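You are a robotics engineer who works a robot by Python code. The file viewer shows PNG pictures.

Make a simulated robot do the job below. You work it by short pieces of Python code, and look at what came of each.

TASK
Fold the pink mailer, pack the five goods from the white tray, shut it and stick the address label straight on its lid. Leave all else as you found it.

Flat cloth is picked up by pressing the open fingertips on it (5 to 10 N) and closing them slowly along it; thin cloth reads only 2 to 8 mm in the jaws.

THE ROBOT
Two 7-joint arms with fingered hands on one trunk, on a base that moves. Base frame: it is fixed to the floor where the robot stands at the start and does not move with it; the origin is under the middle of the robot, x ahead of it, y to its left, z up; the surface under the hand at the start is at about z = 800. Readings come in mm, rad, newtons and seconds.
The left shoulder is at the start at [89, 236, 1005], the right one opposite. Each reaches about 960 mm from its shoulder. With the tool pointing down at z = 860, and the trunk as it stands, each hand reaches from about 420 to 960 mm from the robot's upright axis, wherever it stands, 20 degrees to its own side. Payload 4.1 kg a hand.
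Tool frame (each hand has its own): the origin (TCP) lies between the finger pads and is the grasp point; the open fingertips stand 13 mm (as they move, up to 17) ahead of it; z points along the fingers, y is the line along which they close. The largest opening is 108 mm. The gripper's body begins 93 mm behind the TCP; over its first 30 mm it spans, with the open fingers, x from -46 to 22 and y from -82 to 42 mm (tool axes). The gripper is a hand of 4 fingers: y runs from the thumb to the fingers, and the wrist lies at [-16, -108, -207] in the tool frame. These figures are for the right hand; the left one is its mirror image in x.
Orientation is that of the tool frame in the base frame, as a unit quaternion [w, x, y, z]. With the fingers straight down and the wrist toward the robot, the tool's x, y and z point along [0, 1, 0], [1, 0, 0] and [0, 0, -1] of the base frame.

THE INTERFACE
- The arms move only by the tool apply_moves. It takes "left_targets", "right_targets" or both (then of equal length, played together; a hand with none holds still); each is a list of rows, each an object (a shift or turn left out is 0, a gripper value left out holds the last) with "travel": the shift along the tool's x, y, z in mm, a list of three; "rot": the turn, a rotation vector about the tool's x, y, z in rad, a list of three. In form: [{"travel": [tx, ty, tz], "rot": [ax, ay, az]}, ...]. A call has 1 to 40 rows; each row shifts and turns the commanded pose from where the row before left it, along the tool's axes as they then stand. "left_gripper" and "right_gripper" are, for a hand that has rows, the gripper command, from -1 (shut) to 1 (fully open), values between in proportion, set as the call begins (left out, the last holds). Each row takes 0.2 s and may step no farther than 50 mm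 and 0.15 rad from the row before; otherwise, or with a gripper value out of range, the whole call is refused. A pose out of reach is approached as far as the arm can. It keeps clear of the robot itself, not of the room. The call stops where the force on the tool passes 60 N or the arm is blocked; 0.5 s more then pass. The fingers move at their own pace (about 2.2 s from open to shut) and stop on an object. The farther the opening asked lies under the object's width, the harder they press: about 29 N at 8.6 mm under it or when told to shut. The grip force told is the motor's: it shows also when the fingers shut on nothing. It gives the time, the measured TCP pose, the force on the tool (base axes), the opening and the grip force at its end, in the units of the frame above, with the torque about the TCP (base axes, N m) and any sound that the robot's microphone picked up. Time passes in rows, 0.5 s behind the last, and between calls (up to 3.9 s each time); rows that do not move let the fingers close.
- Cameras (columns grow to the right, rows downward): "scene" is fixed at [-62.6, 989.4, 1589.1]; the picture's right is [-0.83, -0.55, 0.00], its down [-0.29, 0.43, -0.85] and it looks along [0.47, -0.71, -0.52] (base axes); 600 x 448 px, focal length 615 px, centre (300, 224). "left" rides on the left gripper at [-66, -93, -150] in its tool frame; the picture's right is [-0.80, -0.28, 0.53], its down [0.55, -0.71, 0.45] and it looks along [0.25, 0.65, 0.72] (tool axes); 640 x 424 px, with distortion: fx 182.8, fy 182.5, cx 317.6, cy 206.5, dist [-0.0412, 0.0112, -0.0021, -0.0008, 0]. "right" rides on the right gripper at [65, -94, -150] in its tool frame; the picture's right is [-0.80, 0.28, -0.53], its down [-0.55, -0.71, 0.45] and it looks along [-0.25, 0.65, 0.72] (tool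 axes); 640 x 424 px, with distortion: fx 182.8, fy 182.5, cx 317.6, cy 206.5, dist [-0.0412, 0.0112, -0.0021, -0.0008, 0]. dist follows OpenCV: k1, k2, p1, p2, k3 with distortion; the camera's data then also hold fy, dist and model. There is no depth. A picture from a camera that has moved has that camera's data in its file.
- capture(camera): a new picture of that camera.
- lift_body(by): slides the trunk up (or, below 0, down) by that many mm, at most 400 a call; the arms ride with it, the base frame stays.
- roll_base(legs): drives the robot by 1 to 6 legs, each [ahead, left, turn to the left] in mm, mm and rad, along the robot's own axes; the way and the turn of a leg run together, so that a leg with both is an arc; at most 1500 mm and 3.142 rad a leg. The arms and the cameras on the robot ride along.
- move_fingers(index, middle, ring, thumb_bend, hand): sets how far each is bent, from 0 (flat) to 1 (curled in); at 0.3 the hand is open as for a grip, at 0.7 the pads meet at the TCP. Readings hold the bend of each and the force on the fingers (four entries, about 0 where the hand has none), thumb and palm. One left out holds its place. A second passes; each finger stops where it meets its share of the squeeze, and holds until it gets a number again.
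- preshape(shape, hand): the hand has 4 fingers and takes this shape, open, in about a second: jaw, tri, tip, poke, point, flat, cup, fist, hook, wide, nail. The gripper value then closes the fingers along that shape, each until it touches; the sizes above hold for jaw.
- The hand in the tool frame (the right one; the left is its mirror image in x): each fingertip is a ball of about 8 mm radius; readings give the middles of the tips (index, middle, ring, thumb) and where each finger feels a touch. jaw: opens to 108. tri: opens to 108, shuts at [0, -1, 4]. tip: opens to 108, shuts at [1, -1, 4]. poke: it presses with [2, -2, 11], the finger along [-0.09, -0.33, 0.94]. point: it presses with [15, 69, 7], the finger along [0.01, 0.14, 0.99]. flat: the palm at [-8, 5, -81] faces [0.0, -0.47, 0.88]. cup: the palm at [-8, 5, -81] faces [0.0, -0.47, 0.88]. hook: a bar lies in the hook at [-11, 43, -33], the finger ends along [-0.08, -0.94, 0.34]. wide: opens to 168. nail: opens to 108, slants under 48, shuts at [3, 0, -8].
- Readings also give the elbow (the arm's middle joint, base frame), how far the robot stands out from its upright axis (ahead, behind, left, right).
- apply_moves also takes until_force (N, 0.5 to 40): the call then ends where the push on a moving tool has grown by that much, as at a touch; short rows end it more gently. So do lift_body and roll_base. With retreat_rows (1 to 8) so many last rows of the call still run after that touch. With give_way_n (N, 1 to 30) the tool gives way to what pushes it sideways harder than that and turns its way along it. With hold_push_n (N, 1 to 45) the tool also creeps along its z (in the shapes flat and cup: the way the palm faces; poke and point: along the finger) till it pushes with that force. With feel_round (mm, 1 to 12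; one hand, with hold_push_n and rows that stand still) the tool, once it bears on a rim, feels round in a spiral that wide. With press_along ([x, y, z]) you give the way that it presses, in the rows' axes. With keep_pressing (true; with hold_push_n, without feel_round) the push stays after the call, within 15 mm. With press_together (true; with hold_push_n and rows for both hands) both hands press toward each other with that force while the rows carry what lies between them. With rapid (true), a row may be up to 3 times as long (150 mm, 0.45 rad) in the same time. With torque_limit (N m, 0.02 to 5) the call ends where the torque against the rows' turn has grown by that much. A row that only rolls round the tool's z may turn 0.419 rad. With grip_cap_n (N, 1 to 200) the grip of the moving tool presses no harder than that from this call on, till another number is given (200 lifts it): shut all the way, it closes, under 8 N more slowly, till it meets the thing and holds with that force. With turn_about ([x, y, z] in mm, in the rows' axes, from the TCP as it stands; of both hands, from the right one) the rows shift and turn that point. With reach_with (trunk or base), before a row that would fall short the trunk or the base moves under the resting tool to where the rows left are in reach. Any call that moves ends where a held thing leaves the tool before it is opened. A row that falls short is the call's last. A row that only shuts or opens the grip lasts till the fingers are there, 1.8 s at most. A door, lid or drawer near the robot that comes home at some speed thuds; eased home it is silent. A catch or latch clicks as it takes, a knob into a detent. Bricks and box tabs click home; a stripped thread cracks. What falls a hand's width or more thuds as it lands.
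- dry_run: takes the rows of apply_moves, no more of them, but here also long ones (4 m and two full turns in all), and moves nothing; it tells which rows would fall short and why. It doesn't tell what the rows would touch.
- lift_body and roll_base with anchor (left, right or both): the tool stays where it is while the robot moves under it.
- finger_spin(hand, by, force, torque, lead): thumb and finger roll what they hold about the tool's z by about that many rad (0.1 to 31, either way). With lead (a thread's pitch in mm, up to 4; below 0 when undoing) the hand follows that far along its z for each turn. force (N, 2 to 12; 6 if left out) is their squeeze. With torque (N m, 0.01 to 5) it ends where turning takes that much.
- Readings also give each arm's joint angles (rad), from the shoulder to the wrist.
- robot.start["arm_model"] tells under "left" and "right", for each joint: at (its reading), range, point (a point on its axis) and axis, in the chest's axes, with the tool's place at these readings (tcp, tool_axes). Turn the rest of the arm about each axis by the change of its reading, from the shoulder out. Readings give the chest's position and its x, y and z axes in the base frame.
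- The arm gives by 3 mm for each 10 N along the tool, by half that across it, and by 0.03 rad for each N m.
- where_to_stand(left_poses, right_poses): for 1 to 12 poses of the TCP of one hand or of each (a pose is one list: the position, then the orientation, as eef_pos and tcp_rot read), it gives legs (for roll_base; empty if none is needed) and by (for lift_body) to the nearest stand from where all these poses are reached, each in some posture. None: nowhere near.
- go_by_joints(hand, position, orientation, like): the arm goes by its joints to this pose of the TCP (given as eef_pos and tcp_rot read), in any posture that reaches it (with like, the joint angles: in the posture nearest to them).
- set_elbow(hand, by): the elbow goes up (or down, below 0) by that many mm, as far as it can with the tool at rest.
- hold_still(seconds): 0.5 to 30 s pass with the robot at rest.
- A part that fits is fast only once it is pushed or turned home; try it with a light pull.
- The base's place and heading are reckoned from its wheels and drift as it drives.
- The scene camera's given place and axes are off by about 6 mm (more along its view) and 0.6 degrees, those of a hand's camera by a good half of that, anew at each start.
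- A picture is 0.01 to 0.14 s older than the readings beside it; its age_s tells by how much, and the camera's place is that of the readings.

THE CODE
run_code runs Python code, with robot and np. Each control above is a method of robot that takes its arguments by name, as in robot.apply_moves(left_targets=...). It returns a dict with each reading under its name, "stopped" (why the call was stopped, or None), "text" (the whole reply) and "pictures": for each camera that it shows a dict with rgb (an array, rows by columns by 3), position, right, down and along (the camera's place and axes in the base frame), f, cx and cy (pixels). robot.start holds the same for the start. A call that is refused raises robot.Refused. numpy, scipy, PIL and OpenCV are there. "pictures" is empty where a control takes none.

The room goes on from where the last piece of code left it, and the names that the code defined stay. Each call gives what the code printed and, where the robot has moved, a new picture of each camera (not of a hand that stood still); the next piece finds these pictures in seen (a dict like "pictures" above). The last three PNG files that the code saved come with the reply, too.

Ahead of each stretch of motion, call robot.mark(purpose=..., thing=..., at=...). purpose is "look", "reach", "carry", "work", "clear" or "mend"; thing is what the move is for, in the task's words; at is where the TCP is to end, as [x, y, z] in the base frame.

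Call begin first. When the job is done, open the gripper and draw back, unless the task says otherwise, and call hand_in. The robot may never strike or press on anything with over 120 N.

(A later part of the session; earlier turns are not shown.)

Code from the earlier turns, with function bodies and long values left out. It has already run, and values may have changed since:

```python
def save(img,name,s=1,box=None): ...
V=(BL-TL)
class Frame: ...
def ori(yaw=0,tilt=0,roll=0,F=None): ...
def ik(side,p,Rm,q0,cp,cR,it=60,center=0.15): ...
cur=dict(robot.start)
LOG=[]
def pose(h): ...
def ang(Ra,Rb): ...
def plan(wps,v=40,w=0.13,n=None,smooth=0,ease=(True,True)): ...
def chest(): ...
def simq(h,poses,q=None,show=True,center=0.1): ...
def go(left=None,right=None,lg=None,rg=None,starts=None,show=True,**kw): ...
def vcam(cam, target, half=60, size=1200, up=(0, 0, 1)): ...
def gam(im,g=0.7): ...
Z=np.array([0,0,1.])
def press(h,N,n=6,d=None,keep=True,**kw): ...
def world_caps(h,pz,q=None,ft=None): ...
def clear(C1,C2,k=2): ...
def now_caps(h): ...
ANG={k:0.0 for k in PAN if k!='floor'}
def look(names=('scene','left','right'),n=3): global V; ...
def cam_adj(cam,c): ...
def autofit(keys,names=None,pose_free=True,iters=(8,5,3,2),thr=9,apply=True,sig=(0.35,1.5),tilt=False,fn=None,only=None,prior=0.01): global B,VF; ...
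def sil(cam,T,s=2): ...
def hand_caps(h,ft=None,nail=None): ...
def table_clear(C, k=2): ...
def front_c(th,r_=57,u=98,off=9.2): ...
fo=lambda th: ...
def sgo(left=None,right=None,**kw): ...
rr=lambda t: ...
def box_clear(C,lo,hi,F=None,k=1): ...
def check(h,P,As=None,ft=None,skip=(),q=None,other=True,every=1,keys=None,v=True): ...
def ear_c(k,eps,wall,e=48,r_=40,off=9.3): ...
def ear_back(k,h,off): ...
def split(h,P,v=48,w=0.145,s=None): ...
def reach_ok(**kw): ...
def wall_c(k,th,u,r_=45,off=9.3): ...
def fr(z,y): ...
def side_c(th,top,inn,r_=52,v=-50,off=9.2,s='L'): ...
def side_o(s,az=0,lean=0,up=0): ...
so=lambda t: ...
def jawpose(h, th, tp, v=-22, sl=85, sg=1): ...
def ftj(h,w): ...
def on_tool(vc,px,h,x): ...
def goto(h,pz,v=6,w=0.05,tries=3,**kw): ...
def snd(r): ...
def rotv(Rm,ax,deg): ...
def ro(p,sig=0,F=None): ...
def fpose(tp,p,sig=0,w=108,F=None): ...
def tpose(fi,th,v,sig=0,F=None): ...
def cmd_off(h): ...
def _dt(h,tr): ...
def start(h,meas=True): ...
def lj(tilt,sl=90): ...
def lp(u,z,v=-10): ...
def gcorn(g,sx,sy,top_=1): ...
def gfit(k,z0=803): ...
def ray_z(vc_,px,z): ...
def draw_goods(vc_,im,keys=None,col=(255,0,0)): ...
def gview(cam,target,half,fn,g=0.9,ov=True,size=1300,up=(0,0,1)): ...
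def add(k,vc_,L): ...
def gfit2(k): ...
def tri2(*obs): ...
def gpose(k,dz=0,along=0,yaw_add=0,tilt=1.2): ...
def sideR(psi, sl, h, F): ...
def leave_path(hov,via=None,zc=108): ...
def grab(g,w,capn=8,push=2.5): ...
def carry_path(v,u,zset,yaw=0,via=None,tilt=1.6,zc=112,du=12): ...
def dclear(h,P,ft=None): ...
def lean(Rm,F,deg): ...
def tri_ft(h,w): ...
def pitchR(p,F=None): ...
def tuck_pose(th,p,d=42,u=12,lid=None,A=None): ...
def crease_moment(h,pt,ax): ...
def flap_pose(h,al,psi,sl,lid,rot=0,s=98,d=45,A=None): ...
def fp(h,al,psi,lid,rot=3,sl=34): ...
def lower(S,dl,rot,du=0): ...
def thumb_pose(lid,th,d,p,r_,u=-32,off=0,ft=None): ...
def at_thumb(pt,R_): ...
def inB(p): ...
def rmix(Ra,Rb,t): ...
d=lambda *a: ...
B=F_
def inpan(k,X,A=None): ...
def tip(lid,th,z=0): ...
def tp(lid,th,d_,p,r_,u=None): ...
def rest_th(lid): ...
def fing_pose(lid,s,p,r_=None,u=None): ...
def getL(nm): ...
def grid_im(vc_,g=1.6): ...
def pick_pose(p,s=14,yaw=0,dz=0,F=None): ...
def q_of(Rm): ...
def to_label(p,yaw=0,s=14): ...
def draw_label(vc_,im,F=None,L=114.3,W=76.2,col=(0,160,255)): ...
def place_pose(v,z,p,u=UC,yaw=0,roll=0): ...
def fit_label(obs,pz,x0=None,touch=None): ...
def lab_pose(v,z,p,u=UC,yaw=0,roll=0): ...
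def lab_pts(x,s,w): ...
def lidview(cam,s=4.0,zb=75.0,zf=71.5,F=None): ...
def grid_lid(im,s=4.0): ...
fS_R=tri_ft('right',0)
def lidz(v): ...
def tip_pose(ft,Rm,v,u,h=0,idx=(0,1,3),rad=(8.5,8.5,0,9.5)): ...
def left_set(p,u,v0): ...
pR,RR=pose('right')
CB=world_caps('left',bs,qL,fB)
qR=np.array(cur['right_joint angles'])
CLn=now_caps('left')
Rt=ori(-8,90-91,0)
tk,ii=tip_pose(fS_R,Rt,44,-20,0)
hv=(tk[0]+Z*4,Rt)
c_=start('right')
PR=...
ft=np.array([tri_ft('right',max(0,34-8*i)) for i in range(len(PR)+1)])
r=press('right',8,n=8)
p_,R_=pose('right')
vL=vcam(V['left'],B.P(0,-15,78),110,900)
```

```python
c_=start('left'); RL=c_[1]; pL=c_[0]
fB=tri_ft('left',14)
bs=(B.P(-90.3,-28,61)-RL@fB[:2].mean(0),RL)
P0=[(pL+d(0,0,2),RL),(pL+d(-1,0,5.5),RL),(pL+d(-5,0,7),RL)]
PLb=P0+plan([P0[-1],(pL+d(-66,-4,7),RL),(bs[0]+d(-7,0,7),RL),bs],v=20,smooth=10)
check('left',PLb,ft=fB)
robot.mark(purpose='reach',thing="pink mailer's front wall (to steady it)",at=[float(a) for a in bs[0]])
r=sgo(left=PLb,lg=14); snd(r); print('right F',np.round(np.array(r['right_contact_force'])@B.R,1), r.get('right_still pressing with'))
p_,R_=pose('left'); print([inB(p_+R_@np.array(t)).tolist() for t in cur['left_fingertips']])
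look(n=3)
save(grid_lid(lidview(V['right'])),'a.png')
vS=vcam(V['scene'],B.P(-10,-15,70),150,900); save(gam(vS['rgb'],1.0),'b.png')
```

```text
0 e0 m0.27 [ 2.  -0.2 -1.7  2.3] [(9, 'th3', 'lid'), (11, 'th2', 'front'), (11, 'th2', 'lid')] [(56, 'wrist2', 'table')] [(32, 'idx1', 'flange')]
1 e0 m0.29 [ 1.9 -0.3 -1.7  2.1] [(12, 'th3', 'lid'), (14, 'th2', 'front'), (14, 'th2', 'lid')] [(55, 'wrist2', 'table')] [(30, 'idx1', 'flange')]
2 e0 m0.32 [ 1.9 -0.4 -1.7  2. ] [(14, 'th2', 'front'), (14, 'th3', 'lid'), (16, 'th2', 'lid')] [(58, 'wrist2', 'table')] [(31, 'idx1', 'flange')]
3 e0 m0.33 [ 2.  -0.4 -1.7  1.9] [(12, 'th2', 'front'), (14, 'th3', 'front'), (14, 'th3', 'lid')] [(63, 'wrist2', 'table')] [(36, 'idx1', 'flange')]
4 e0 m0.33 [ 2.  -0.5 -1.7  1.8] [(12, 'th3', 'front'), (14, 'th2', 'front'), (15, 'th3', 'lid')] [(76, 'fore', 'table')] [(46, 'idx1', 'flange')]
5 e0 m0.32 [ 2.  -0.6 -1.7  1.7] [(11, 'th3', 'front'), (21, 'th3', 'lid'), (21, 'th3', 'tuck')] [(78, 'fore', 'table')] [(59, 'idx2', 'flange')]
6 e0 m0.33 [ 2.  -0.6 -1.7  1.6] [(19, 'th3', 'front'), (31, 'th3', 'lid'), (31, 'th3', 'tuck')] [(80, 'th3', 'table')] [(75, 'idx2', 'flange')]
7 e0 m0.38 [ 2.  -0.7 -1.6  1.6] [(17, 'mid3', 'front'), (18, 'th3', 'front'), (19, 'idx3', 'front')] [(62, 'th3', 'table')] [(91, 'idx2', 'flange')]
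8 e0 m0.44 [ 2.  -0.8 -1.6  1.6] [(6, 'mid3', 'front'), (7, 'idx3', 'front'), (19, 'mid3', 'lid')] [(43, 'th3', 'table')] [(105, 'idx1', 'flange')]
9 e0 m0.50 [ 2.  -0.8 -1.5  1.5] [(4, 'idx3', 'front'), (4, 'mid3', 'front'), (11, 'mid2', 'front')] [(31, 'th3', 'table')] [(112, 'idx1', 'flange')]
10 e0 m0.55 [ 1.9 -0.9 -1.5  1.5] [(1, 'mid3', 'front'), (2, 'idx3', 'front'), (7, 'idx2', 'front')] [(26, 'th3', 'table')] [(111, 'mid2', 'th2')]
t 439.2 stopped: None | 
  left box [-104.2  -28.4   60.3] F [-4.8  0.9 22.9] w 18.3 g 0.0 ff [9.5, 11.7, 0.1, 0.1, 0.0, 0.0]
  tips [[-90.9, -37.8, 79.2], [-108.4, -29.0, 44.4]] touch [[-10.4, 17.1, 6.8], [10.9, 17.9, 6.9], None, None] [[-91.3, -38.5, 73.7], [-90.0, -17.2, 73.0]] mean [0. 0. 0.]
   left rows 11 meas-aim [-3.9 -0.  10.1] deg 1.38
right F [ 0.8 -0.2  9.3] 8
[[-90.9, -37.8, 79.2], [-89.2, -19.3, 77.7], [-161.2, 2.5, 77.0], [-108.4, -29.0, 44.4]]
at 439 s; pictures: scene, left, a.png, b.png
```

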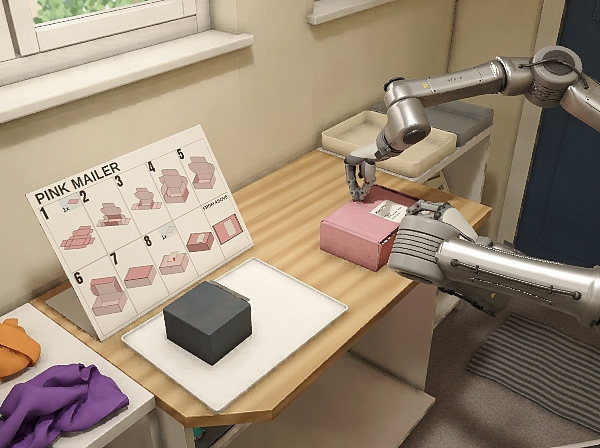

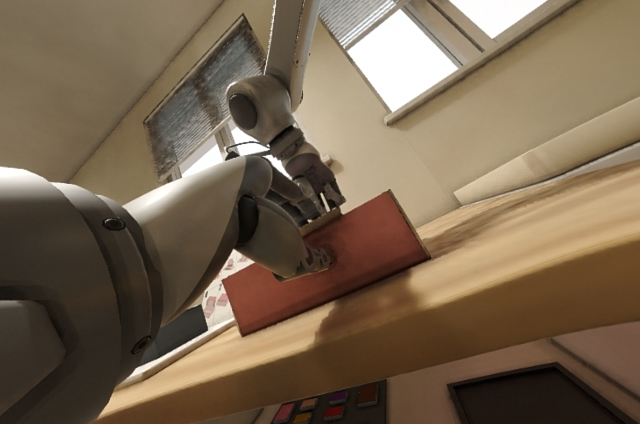

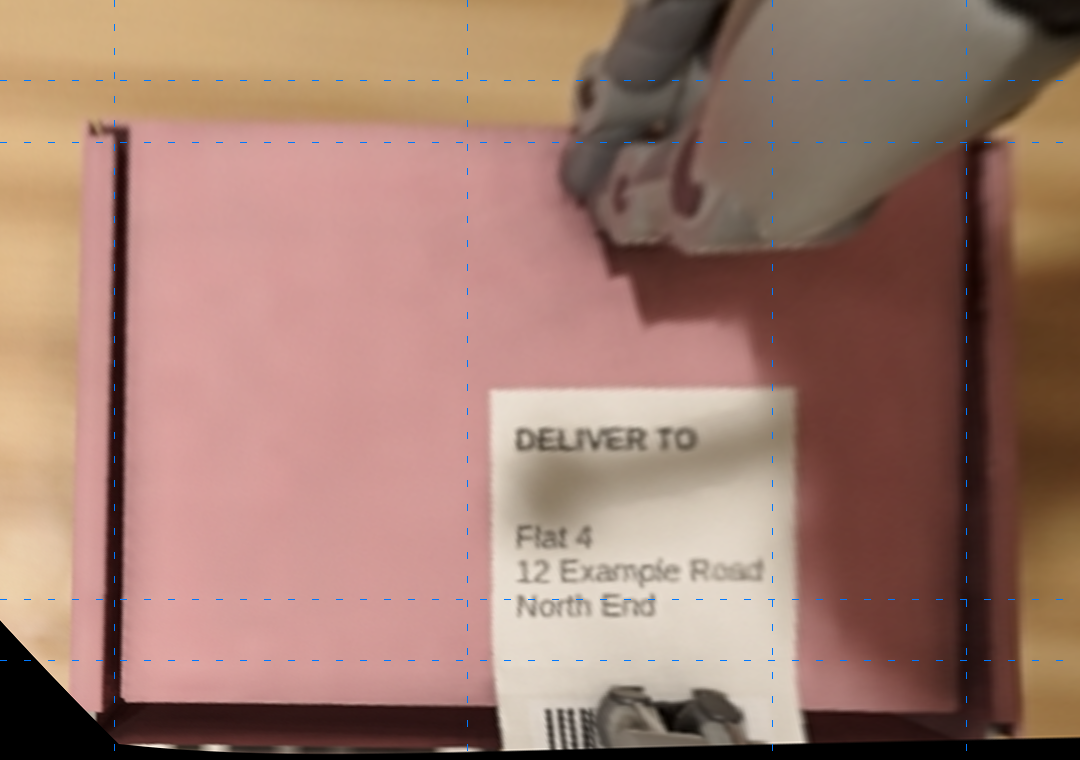

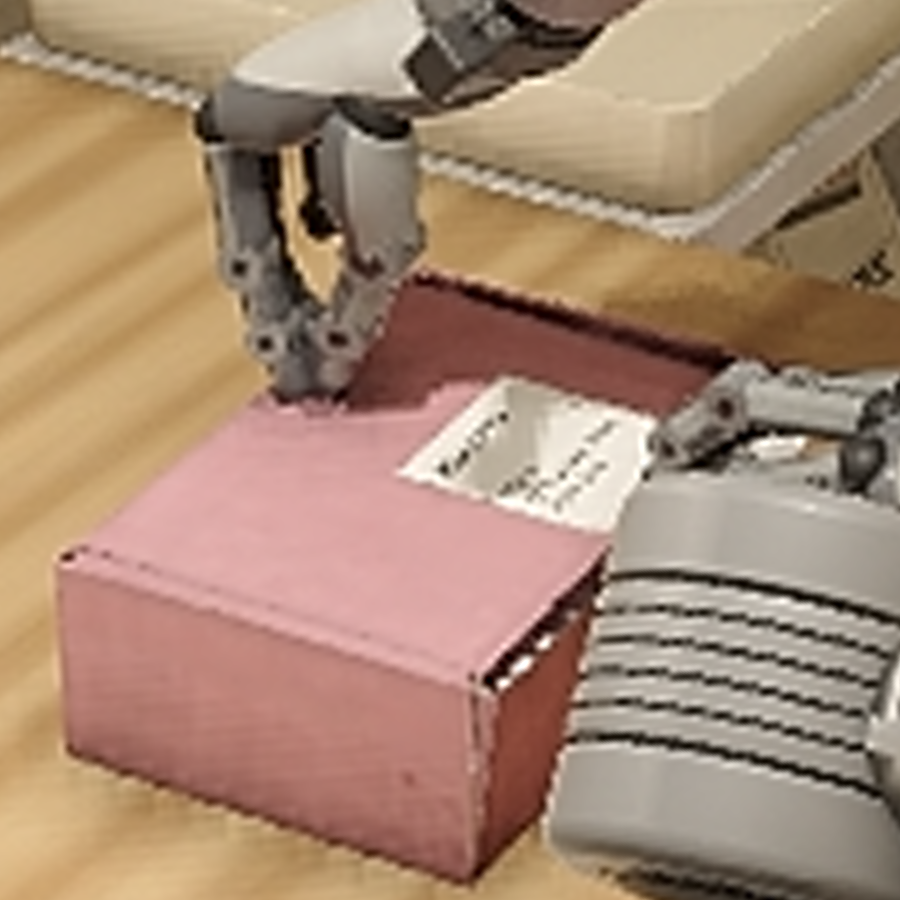

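```python
print(LOG[-1]['text'])
look(n=5)
vL=vcam(V['left'],B.P(-100,-25,70),70,1000); save(gam(vL['rgb'],0.7),'a.png')
vR=vcam(V['right'],B.P(-60,-22,75),90,1000,up=(1,0,0)); save(gam(vR['rgb'],0.8),'b.png')
vS=vcam(V['scene'],B.P(-70,-25,70),80,900); save(gam(vS['rgb'],0.9),'c.png')
```

```text
time: 439.2
left_eef_pos: [367.0, -150.0, 860.3]
left_tcp_rot: [0.419, 0.611, 0.578, 0.342]
left_contact_force: [-4.7, 1.2, 22.9]
left_torque: [0.0, -0.35, 0.05]
left_gripper_width: 18.3
left_gripper_force: 0.0
left_shape: tri
left_bend: [0.58, 0.58, 0.95, 0.64]
left_finger forces: [9.5, 11.7, 0.1, 0.1, 0.0, 0.0]
left_fingertips: [[-10.1, 22.3, 4.9], [8.5, 22.4, 5.8], [27.1, -7.4, -60.7], [0.2, -16.2, 2.8]]
left_touch: [[-10.4, 17.1, 6.8], [10.9, 17.9, 6.9], -, -]
left_joint angles: [1.576, 0.473, -2.03, 2.054, -0.3, -1.983, 2.293]
left_elbow: [230.0, 167.6, 1013.3]
right_eef_pos: [511.6, -147.2, 888.0]
right_tcp_rot: [-0.007, 0.772, 0.636, -0.002]
right_contact_force: [0.8, -0.2, 9.3]
right_still pressing with: 8
right_torque: [0.03, -0.09, -0.01]
right_gripper_width: 0.0
right_gripper_force: 10.3
right_shape: tri
right_bend: [0.7, 0.72, 1.0, 0.71]
right_finger forces: [15.9, 0.0, 0.0, 0.1, 0.1, 0.1]
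right_fingertips: [[10.1, 2.8, 3.9], [-9.7, 2.3, 2.3], [-27.5, -4.2, -70.9], [1.3, -3.3, 1.6]]
right_touch: [[5.7, 4.6, 9.3], -, -, -]
right_joint angles: [1.93, 0.62, -1.792, 1.134, -1.58, 1.079, -2.0]
right_elbow: [187.8, -387.4, 1166.3]
left joints allow a turn about the tool's z of: [3.491, -1.396]
trunk travel left (down, up): [-501.0, 439.0]
robot x, y, heading: [-247.8, -99.7, -0.019]
stands out: [809.0, 289.0, 350.0, 365.0]
chest position: [-246.9, -99.4, 994.0]
chest axes: [[0.9999, -0.0172, -0.0008], [0.0172, 0.9999, -0.0002], [0.0008, 0.0002, 1.0]]
at 439 s; pictures: a.png, b.png, c.png
```

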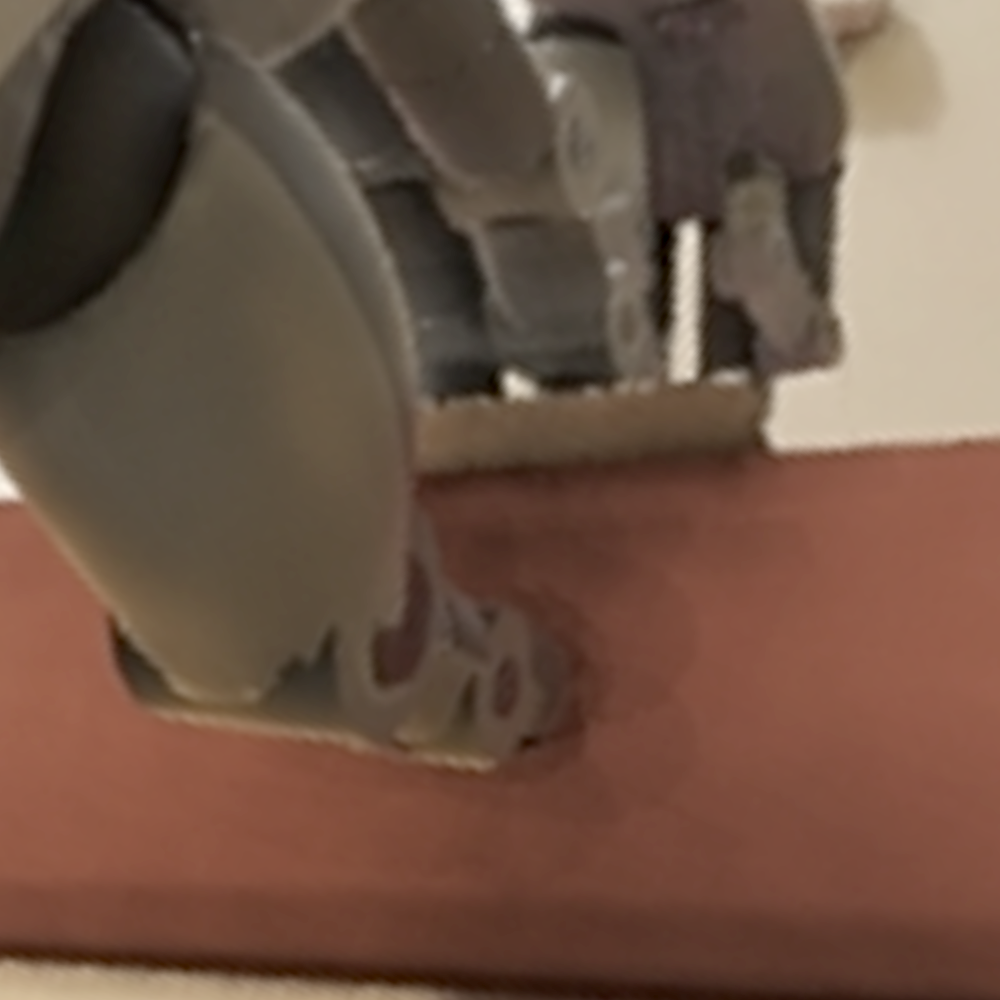

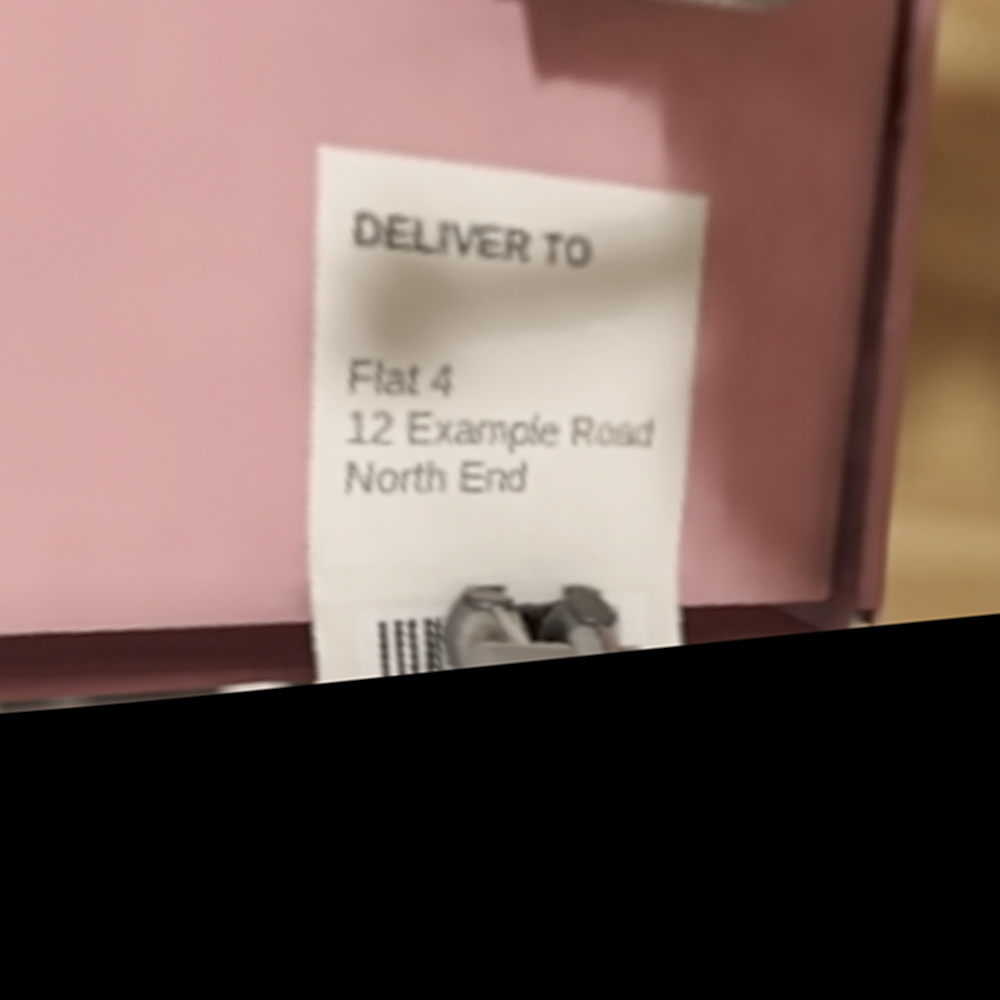

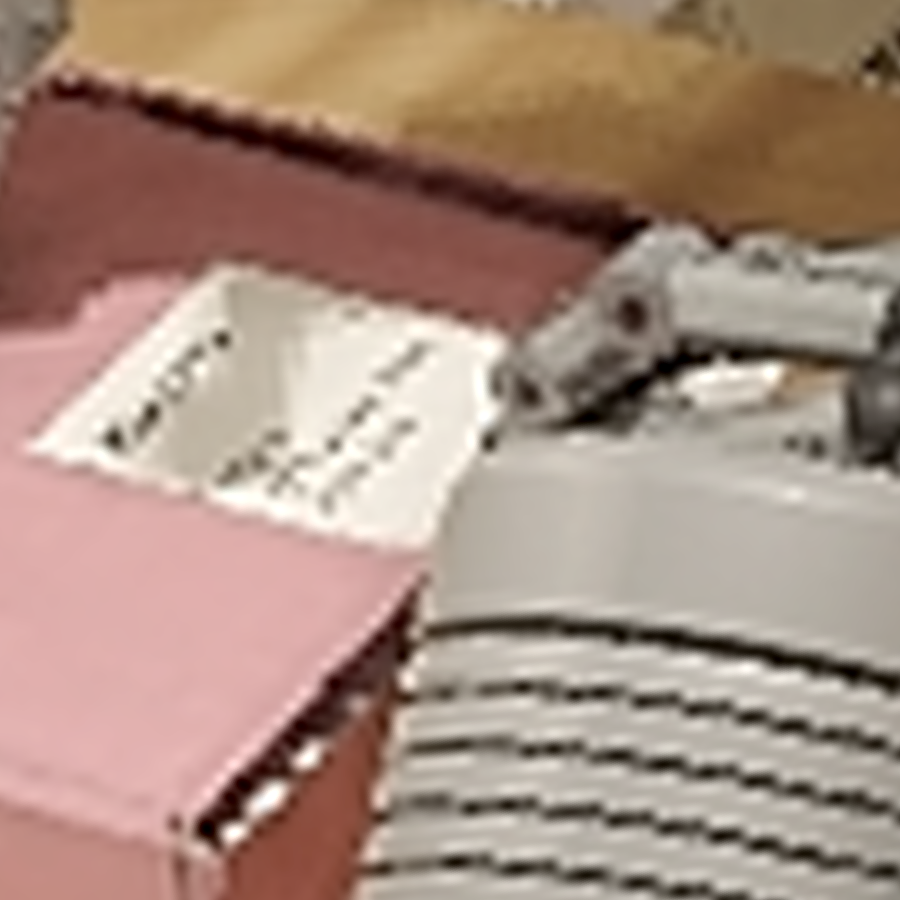

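```python
Bprev=B
B=Frame(B.P(-12.3,-0.5,0),B.yaw-0.8)
ANG.update(back=88.5,lid=93.0,tuck=85,front=85)
A_,F_,C_,G_=autofit(['front'],apply=False,iters=(4,3,2)); 
vL=vcam(V['left'],Bprev.P(-100,-25,70),70,1000)
def ray_u(vc_,px,u):
    dd=vc_['along']+vc_['right']*(px[0]-vc_['cx'])/vc_['f']+vc_['down']*(px[1]-vc_['cy'])/vc_['f']; o=B.inv(vc_['position']); dd=dd@B.R; return np.round(o+dd*(u-o[1])/dd[1],1)
def ray_v(vc_,px,v):
    dd=vc_['along']+vc_['right']*(px[0]-vc_['cx'])/vc_['f']+vc_['down']*(px[1]-vc_['cy'])/vc_['f']; o=B.inv(vc_['position']); dd=dd@B.R; return np.round(o+dd*(v-o[0])/dd[0],1)
print('near-right corner if v=-104',ray_v(vL,(765,385),-104),'rim crossing if v=-82',ray_v(vL,(765,452),-82),ray_v(vL,(1000,440),-82),ray_v(vL,(0,503),-82))
im=lidview(V['right']); save(grid_lid(im),'a.png')
p_,R_=pose('left'); print([inB(p_+R_@np.array(t)).tolist() for t in cur['left_fingertips']])
```

```text
{'front': (78.0, 1.6)} pose [-2.   0.2 -0.1] n {'scene': 210, 'left': 86, 'right': 90} med 0.4
  cams {'scene': [-0.0, 0.0, 0.0, 0.0, 0.0, 0.1], 'left': [-0.0, 0.2, 0.2, 0.7, 0.9, 0.5], 'right': [-0.1, -0.1, -0.0, -0.6, 0.7, -0.2]}
near-right corner if v=-104 [-104.   -65.4   80. ] rim crossing if v=-82 [-82.  -61.9  75.6] [-82.  -92.   75.5] [-82.   63.3  74.2]
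[[-78.0, -38.4, 79.2], [-76.6, -19.9, 77.7], [-148.9, 0.9, 77.0], [-95.7, -29.9, 44.4]]
at 439 s; pictures: a.png
```

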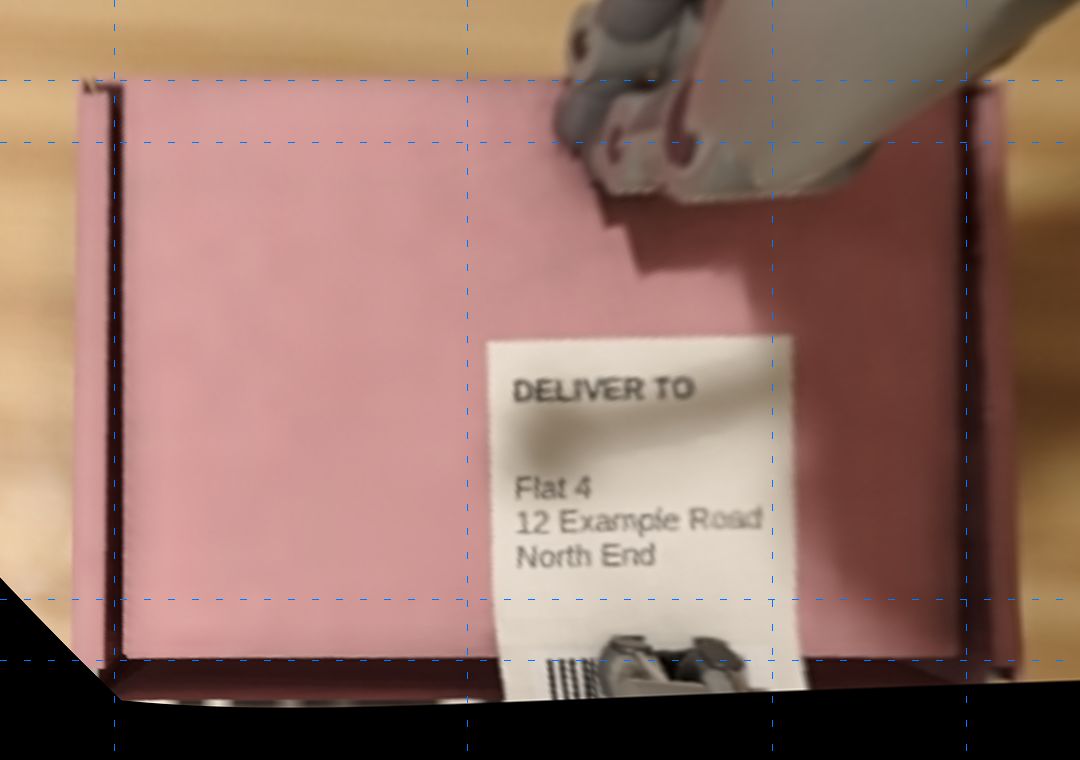

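```python
c_=start('left'); Rg=ori(1.2,90-26,0); PINc=np.array([-0.5,-4.5,3.])
gp=(B.P(-91,-26,80.5)-Rg@PINc,Rg); f30=tri_ft('left',30)
print('cmd',inB(c_[0]),'goal',inB(gp[0]),np.degrees(ang(Rg,c_[1])),[inB(gp[0]+Rg@t).tolist() for t in f30])
P=plan([c_,(c_[0]+d(-3,0,14),rmix(c_[1],Rg,.4)),gp],v=9,smooth=4); print(len(P))
robot.mark(purpose='mend',thing='address label',at=[float(a) for a in gp[0]])
r=sgo(left=P,lg=30); snd(r)
p_,R_=pose('left'); print([inB(p_+R_@np.array(t)).tolist() for t in cur['left_fingertips']])
look(n=4)
vL=vcam(V['left'],B.P(-88,-25,78),70,1000); save(gam(vL['rgb'],0.7),'a.png')
save(grid_lid(lidview(V['right'])),'b.png')
```

```text
cmd [-87.2 -29.4  50.5] goal [-91.7 -25.5  85.9] 4.7426005532655875 [[-78.1, -34.5, 103.9], [-78.4, -15.7, 103.9], [-154.3, 0.4, 110.1], [-99.1, -24.2, 63.8]]
6
t 441.6 stopped: None | 
  left box [-92.1 -25.3  85.2] F [0.1 0.2 1.2] w 28.4 g 0.0 ff [0.0, 0.0, 0.0, 0.1, 0.0, 0.0]
  tips [[-77.6, -33.3, 104.2], [-97.8, -24.8, 64.0]] touch None [] mean [0. 0. 0.]
   left rows 6 meas-aim [-0.3  0.3 -0.7] deg 0.23
[[-77.6, -33.3, 104.2], [-77.5, -15.9, 104.9], [-150.3, 0.8, 105.2], [-97.8, -24.8, 64.0]]
at 442 s; pictures: scene, left, a.png, b.png
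```

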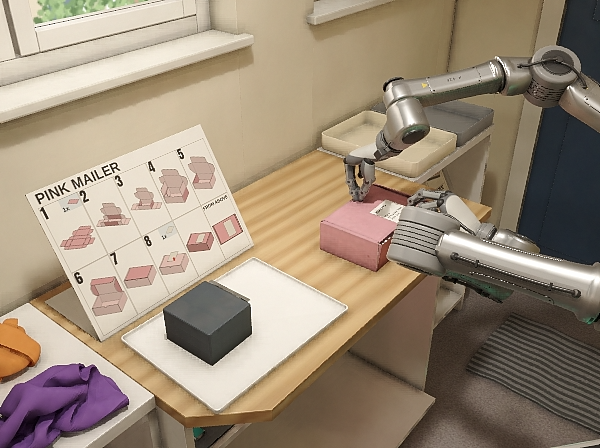

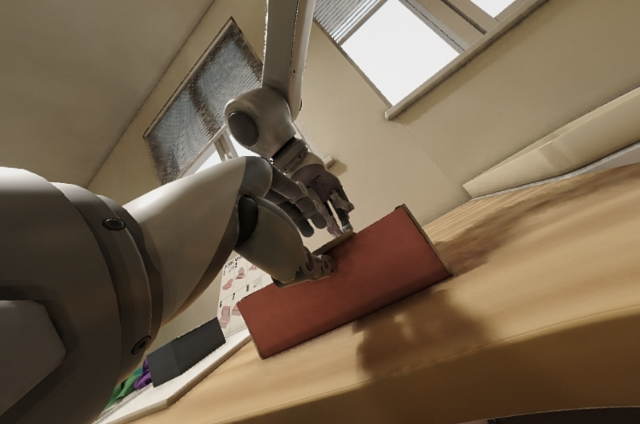

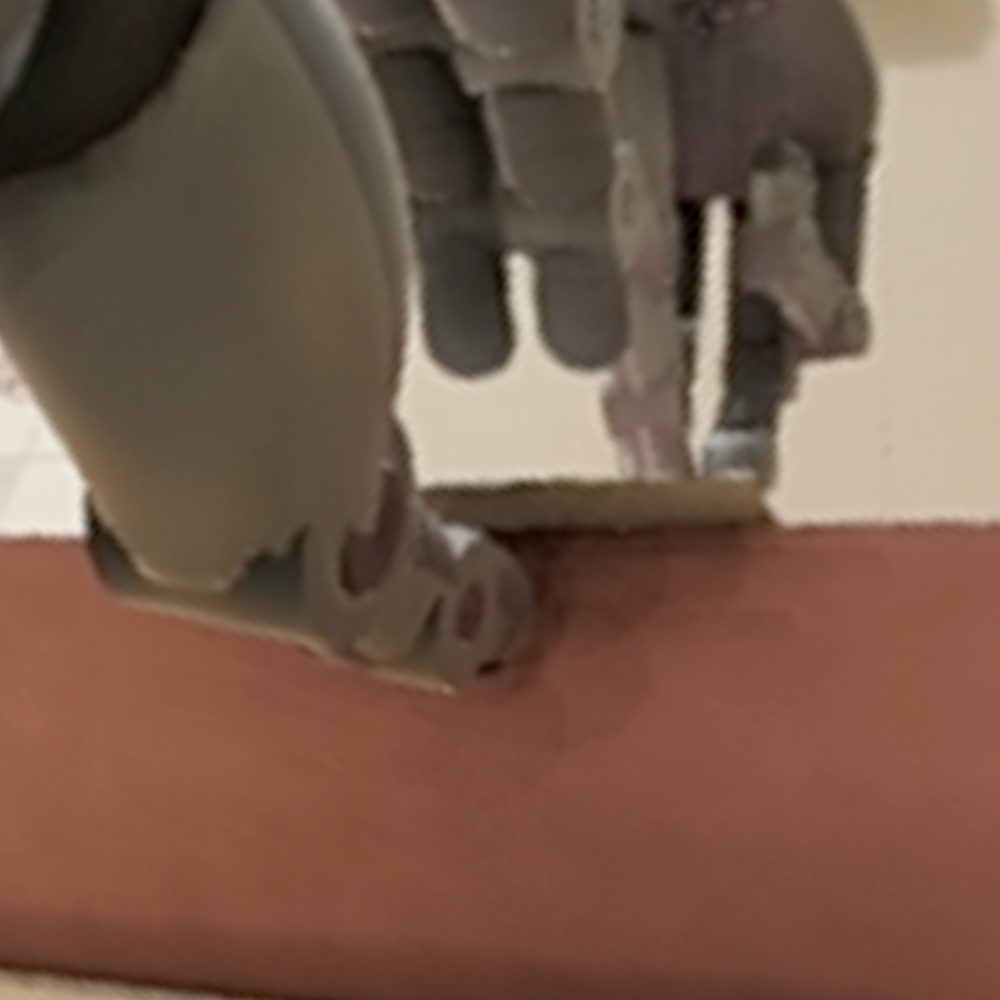

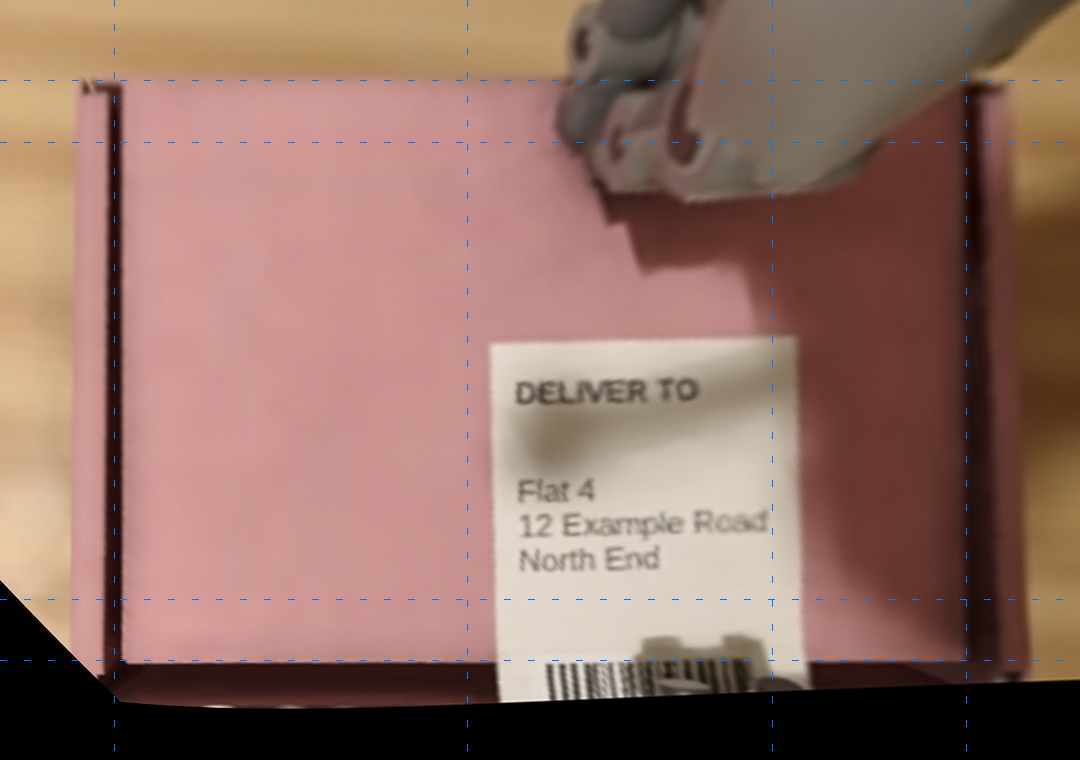

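```python
print('near-right corner',ray_v(vL,(757,477),-104),ray_v(vL,(757,477),-100))
c_=start('left')
robot.mark(purpose='mend',thing='address label',at=[float(a) for a in pose('left')[0]])
r=go(left=[c_]*2,lg=0,grip_cap_n=5); snd(r)
p_,R_=pose('left'); print(cur['left_fingertips'],cur.get('left_touch'))
look(n=4)
vL=vcam(V['left'],B.P(-88,-25,78),70,1000); save(gam(vL['rgb'],0.7),'a.png')
save(grid_lid(lidview(V['right'])),'b.png')
```

```text
near-right corner [-104.   -64.    79.3] [-100.   -63.2   79.5]
t 443.4 stopped: None | 
  left box [-92.2 -25.3  84.9] F [-0.6 -0.1 -0.8] w 0.0 g 5.1 ff [1.6, 2.2, 0.1, 0.1, 4.0, 0.1]
  tips [[-86.4, -34.4, 87.1], [-93.7, -26.8, 75.9]] touch [[-9.3, -2.2, 3.5], [10.0, -2.2, 4.6], None, [-0.9, -4.0, 5.7]] [[-89.8, -34.5, 81.4], [-89.1, -15.2, 80.9], [-88.8, -26.1, 78.8]] mean [-0.44  0.02  0.25]
   left rows 2 meas-aim [ 0.5  0.4 -0.7] deg 0.42
[[-9.2, 4.4, 4.1], [10.5, 3.8, 4.9], [26.9, -6.9, -61.9], [-1.5, -8.8, 2.6]] [[-9.3, -2.2, 3.5], [10.0, -2.2, 4.6], None, [-0.9, -4.0, 5.7]]
at 443 s; pictures: scene, left, a.png, b.png
```

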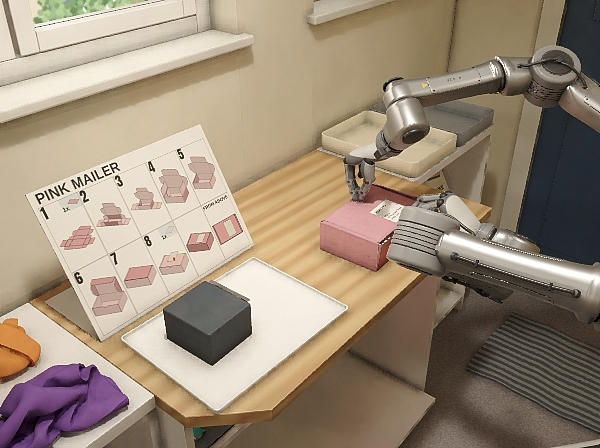

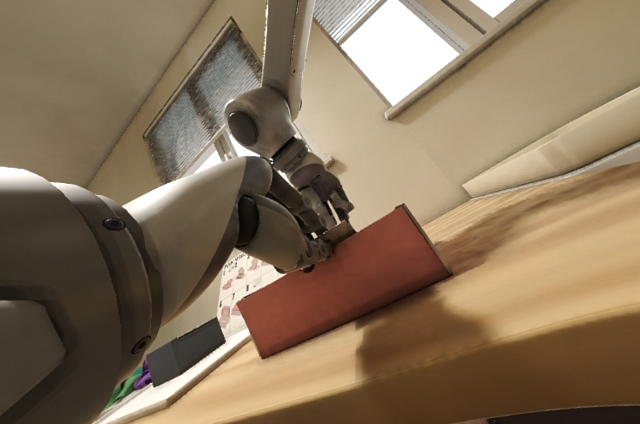

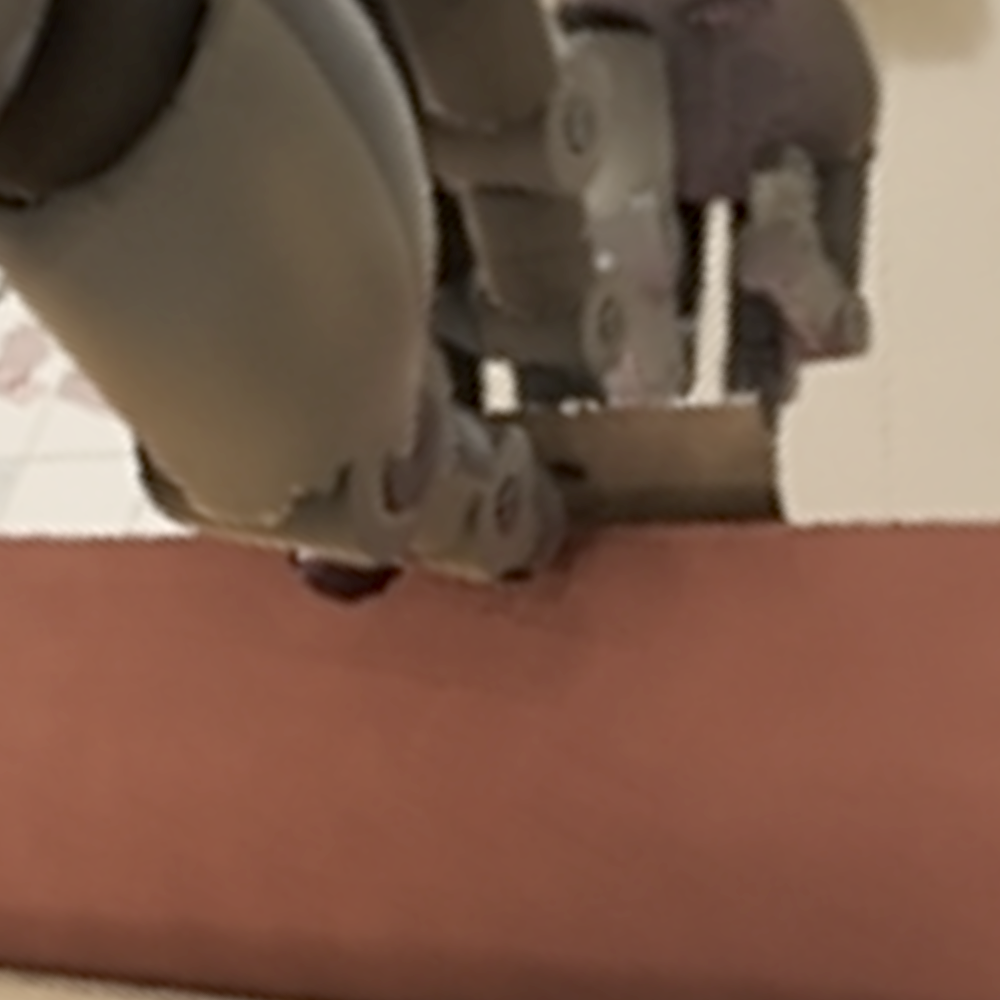

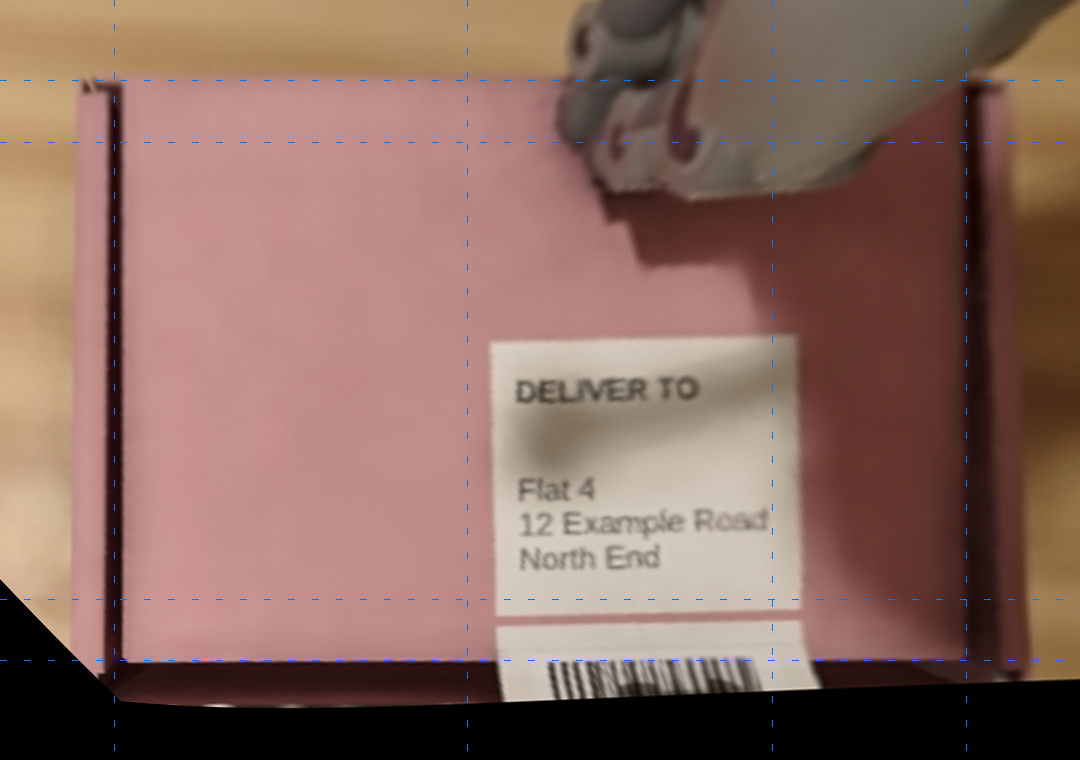

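```python
c_=start('left')
P=[(c_[0]+d(dv,0,dz),c_[1]) for dv,dz in ((0.3,4),(1,9),(2.2,14),(3.5,18))]
robot.mark(purpose='mend',thing='address label',at=[float(a) for a in P[-1][0]])
r=go(left=P,until_force=2.5); snd(r)
p_,R_=pose('left'); print(cur['left_fingertips'],cur.get('left_touch'))
look(n=4)
vL=vcam(V['left'],B.P(-78,-25,85),70,1000); save(gam(vL['rgb'],0.7),'a.png')
save(grid_lid(lidview(V['right'])),'b.png')
vS=vcam(V['scene'],B.P(-40,-25,75),90,900); save(gam(vS['rgb'],0.9),'c.png')
```

```text
t 445.3 stopped: stopped in row 4 (left hand): the force on the tool changed by as much as was asked; the commanded pose now lies on the row's line, as far along as the tool got | 
  left box [-88.6 -25.9 103.6] F [ 1.5 -2.2 -1.4] w 0.0 g 5.8 ff [2.3, 2.9, 0.1, 0.1, 5.0, 0.0]
  tips [[-82.8, -35.7, 105.4], [-89.2, -27.4, 94.2]] touch [[-8.9, -1.5, 4.2], [9.6, -2.5, 4.2], None, [-0.4, -3.7, 4.0]] [[-85.3, -34.8, 100.4], [-86.1, -16.3, 99.5], [-86.6, -26.3, 98.5]] mean [0. 0. 0.]
   left rows 4 meas-aim [ 0.8 -0.2 -0.3] deg 0.41
TXT ["stopped in row 4 (left hand): the force on the tool changed by as much as was asked; the commanded pose now lies on the row's line, as far along as the tool got"]
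[[-9.9, 4.1, 4.3], [9.6, 4.0, 5.7], [27.5, -5.5, -68.7], [-1.4, -8.7, 3.6]] [[-8.9, -1.5, 4.2], [9.6, -2.5, 4.2], None, [-0.4, -3.7, 4.0]]
at 446 s; pictures: scene, left, a.png, b.png, c.png
```

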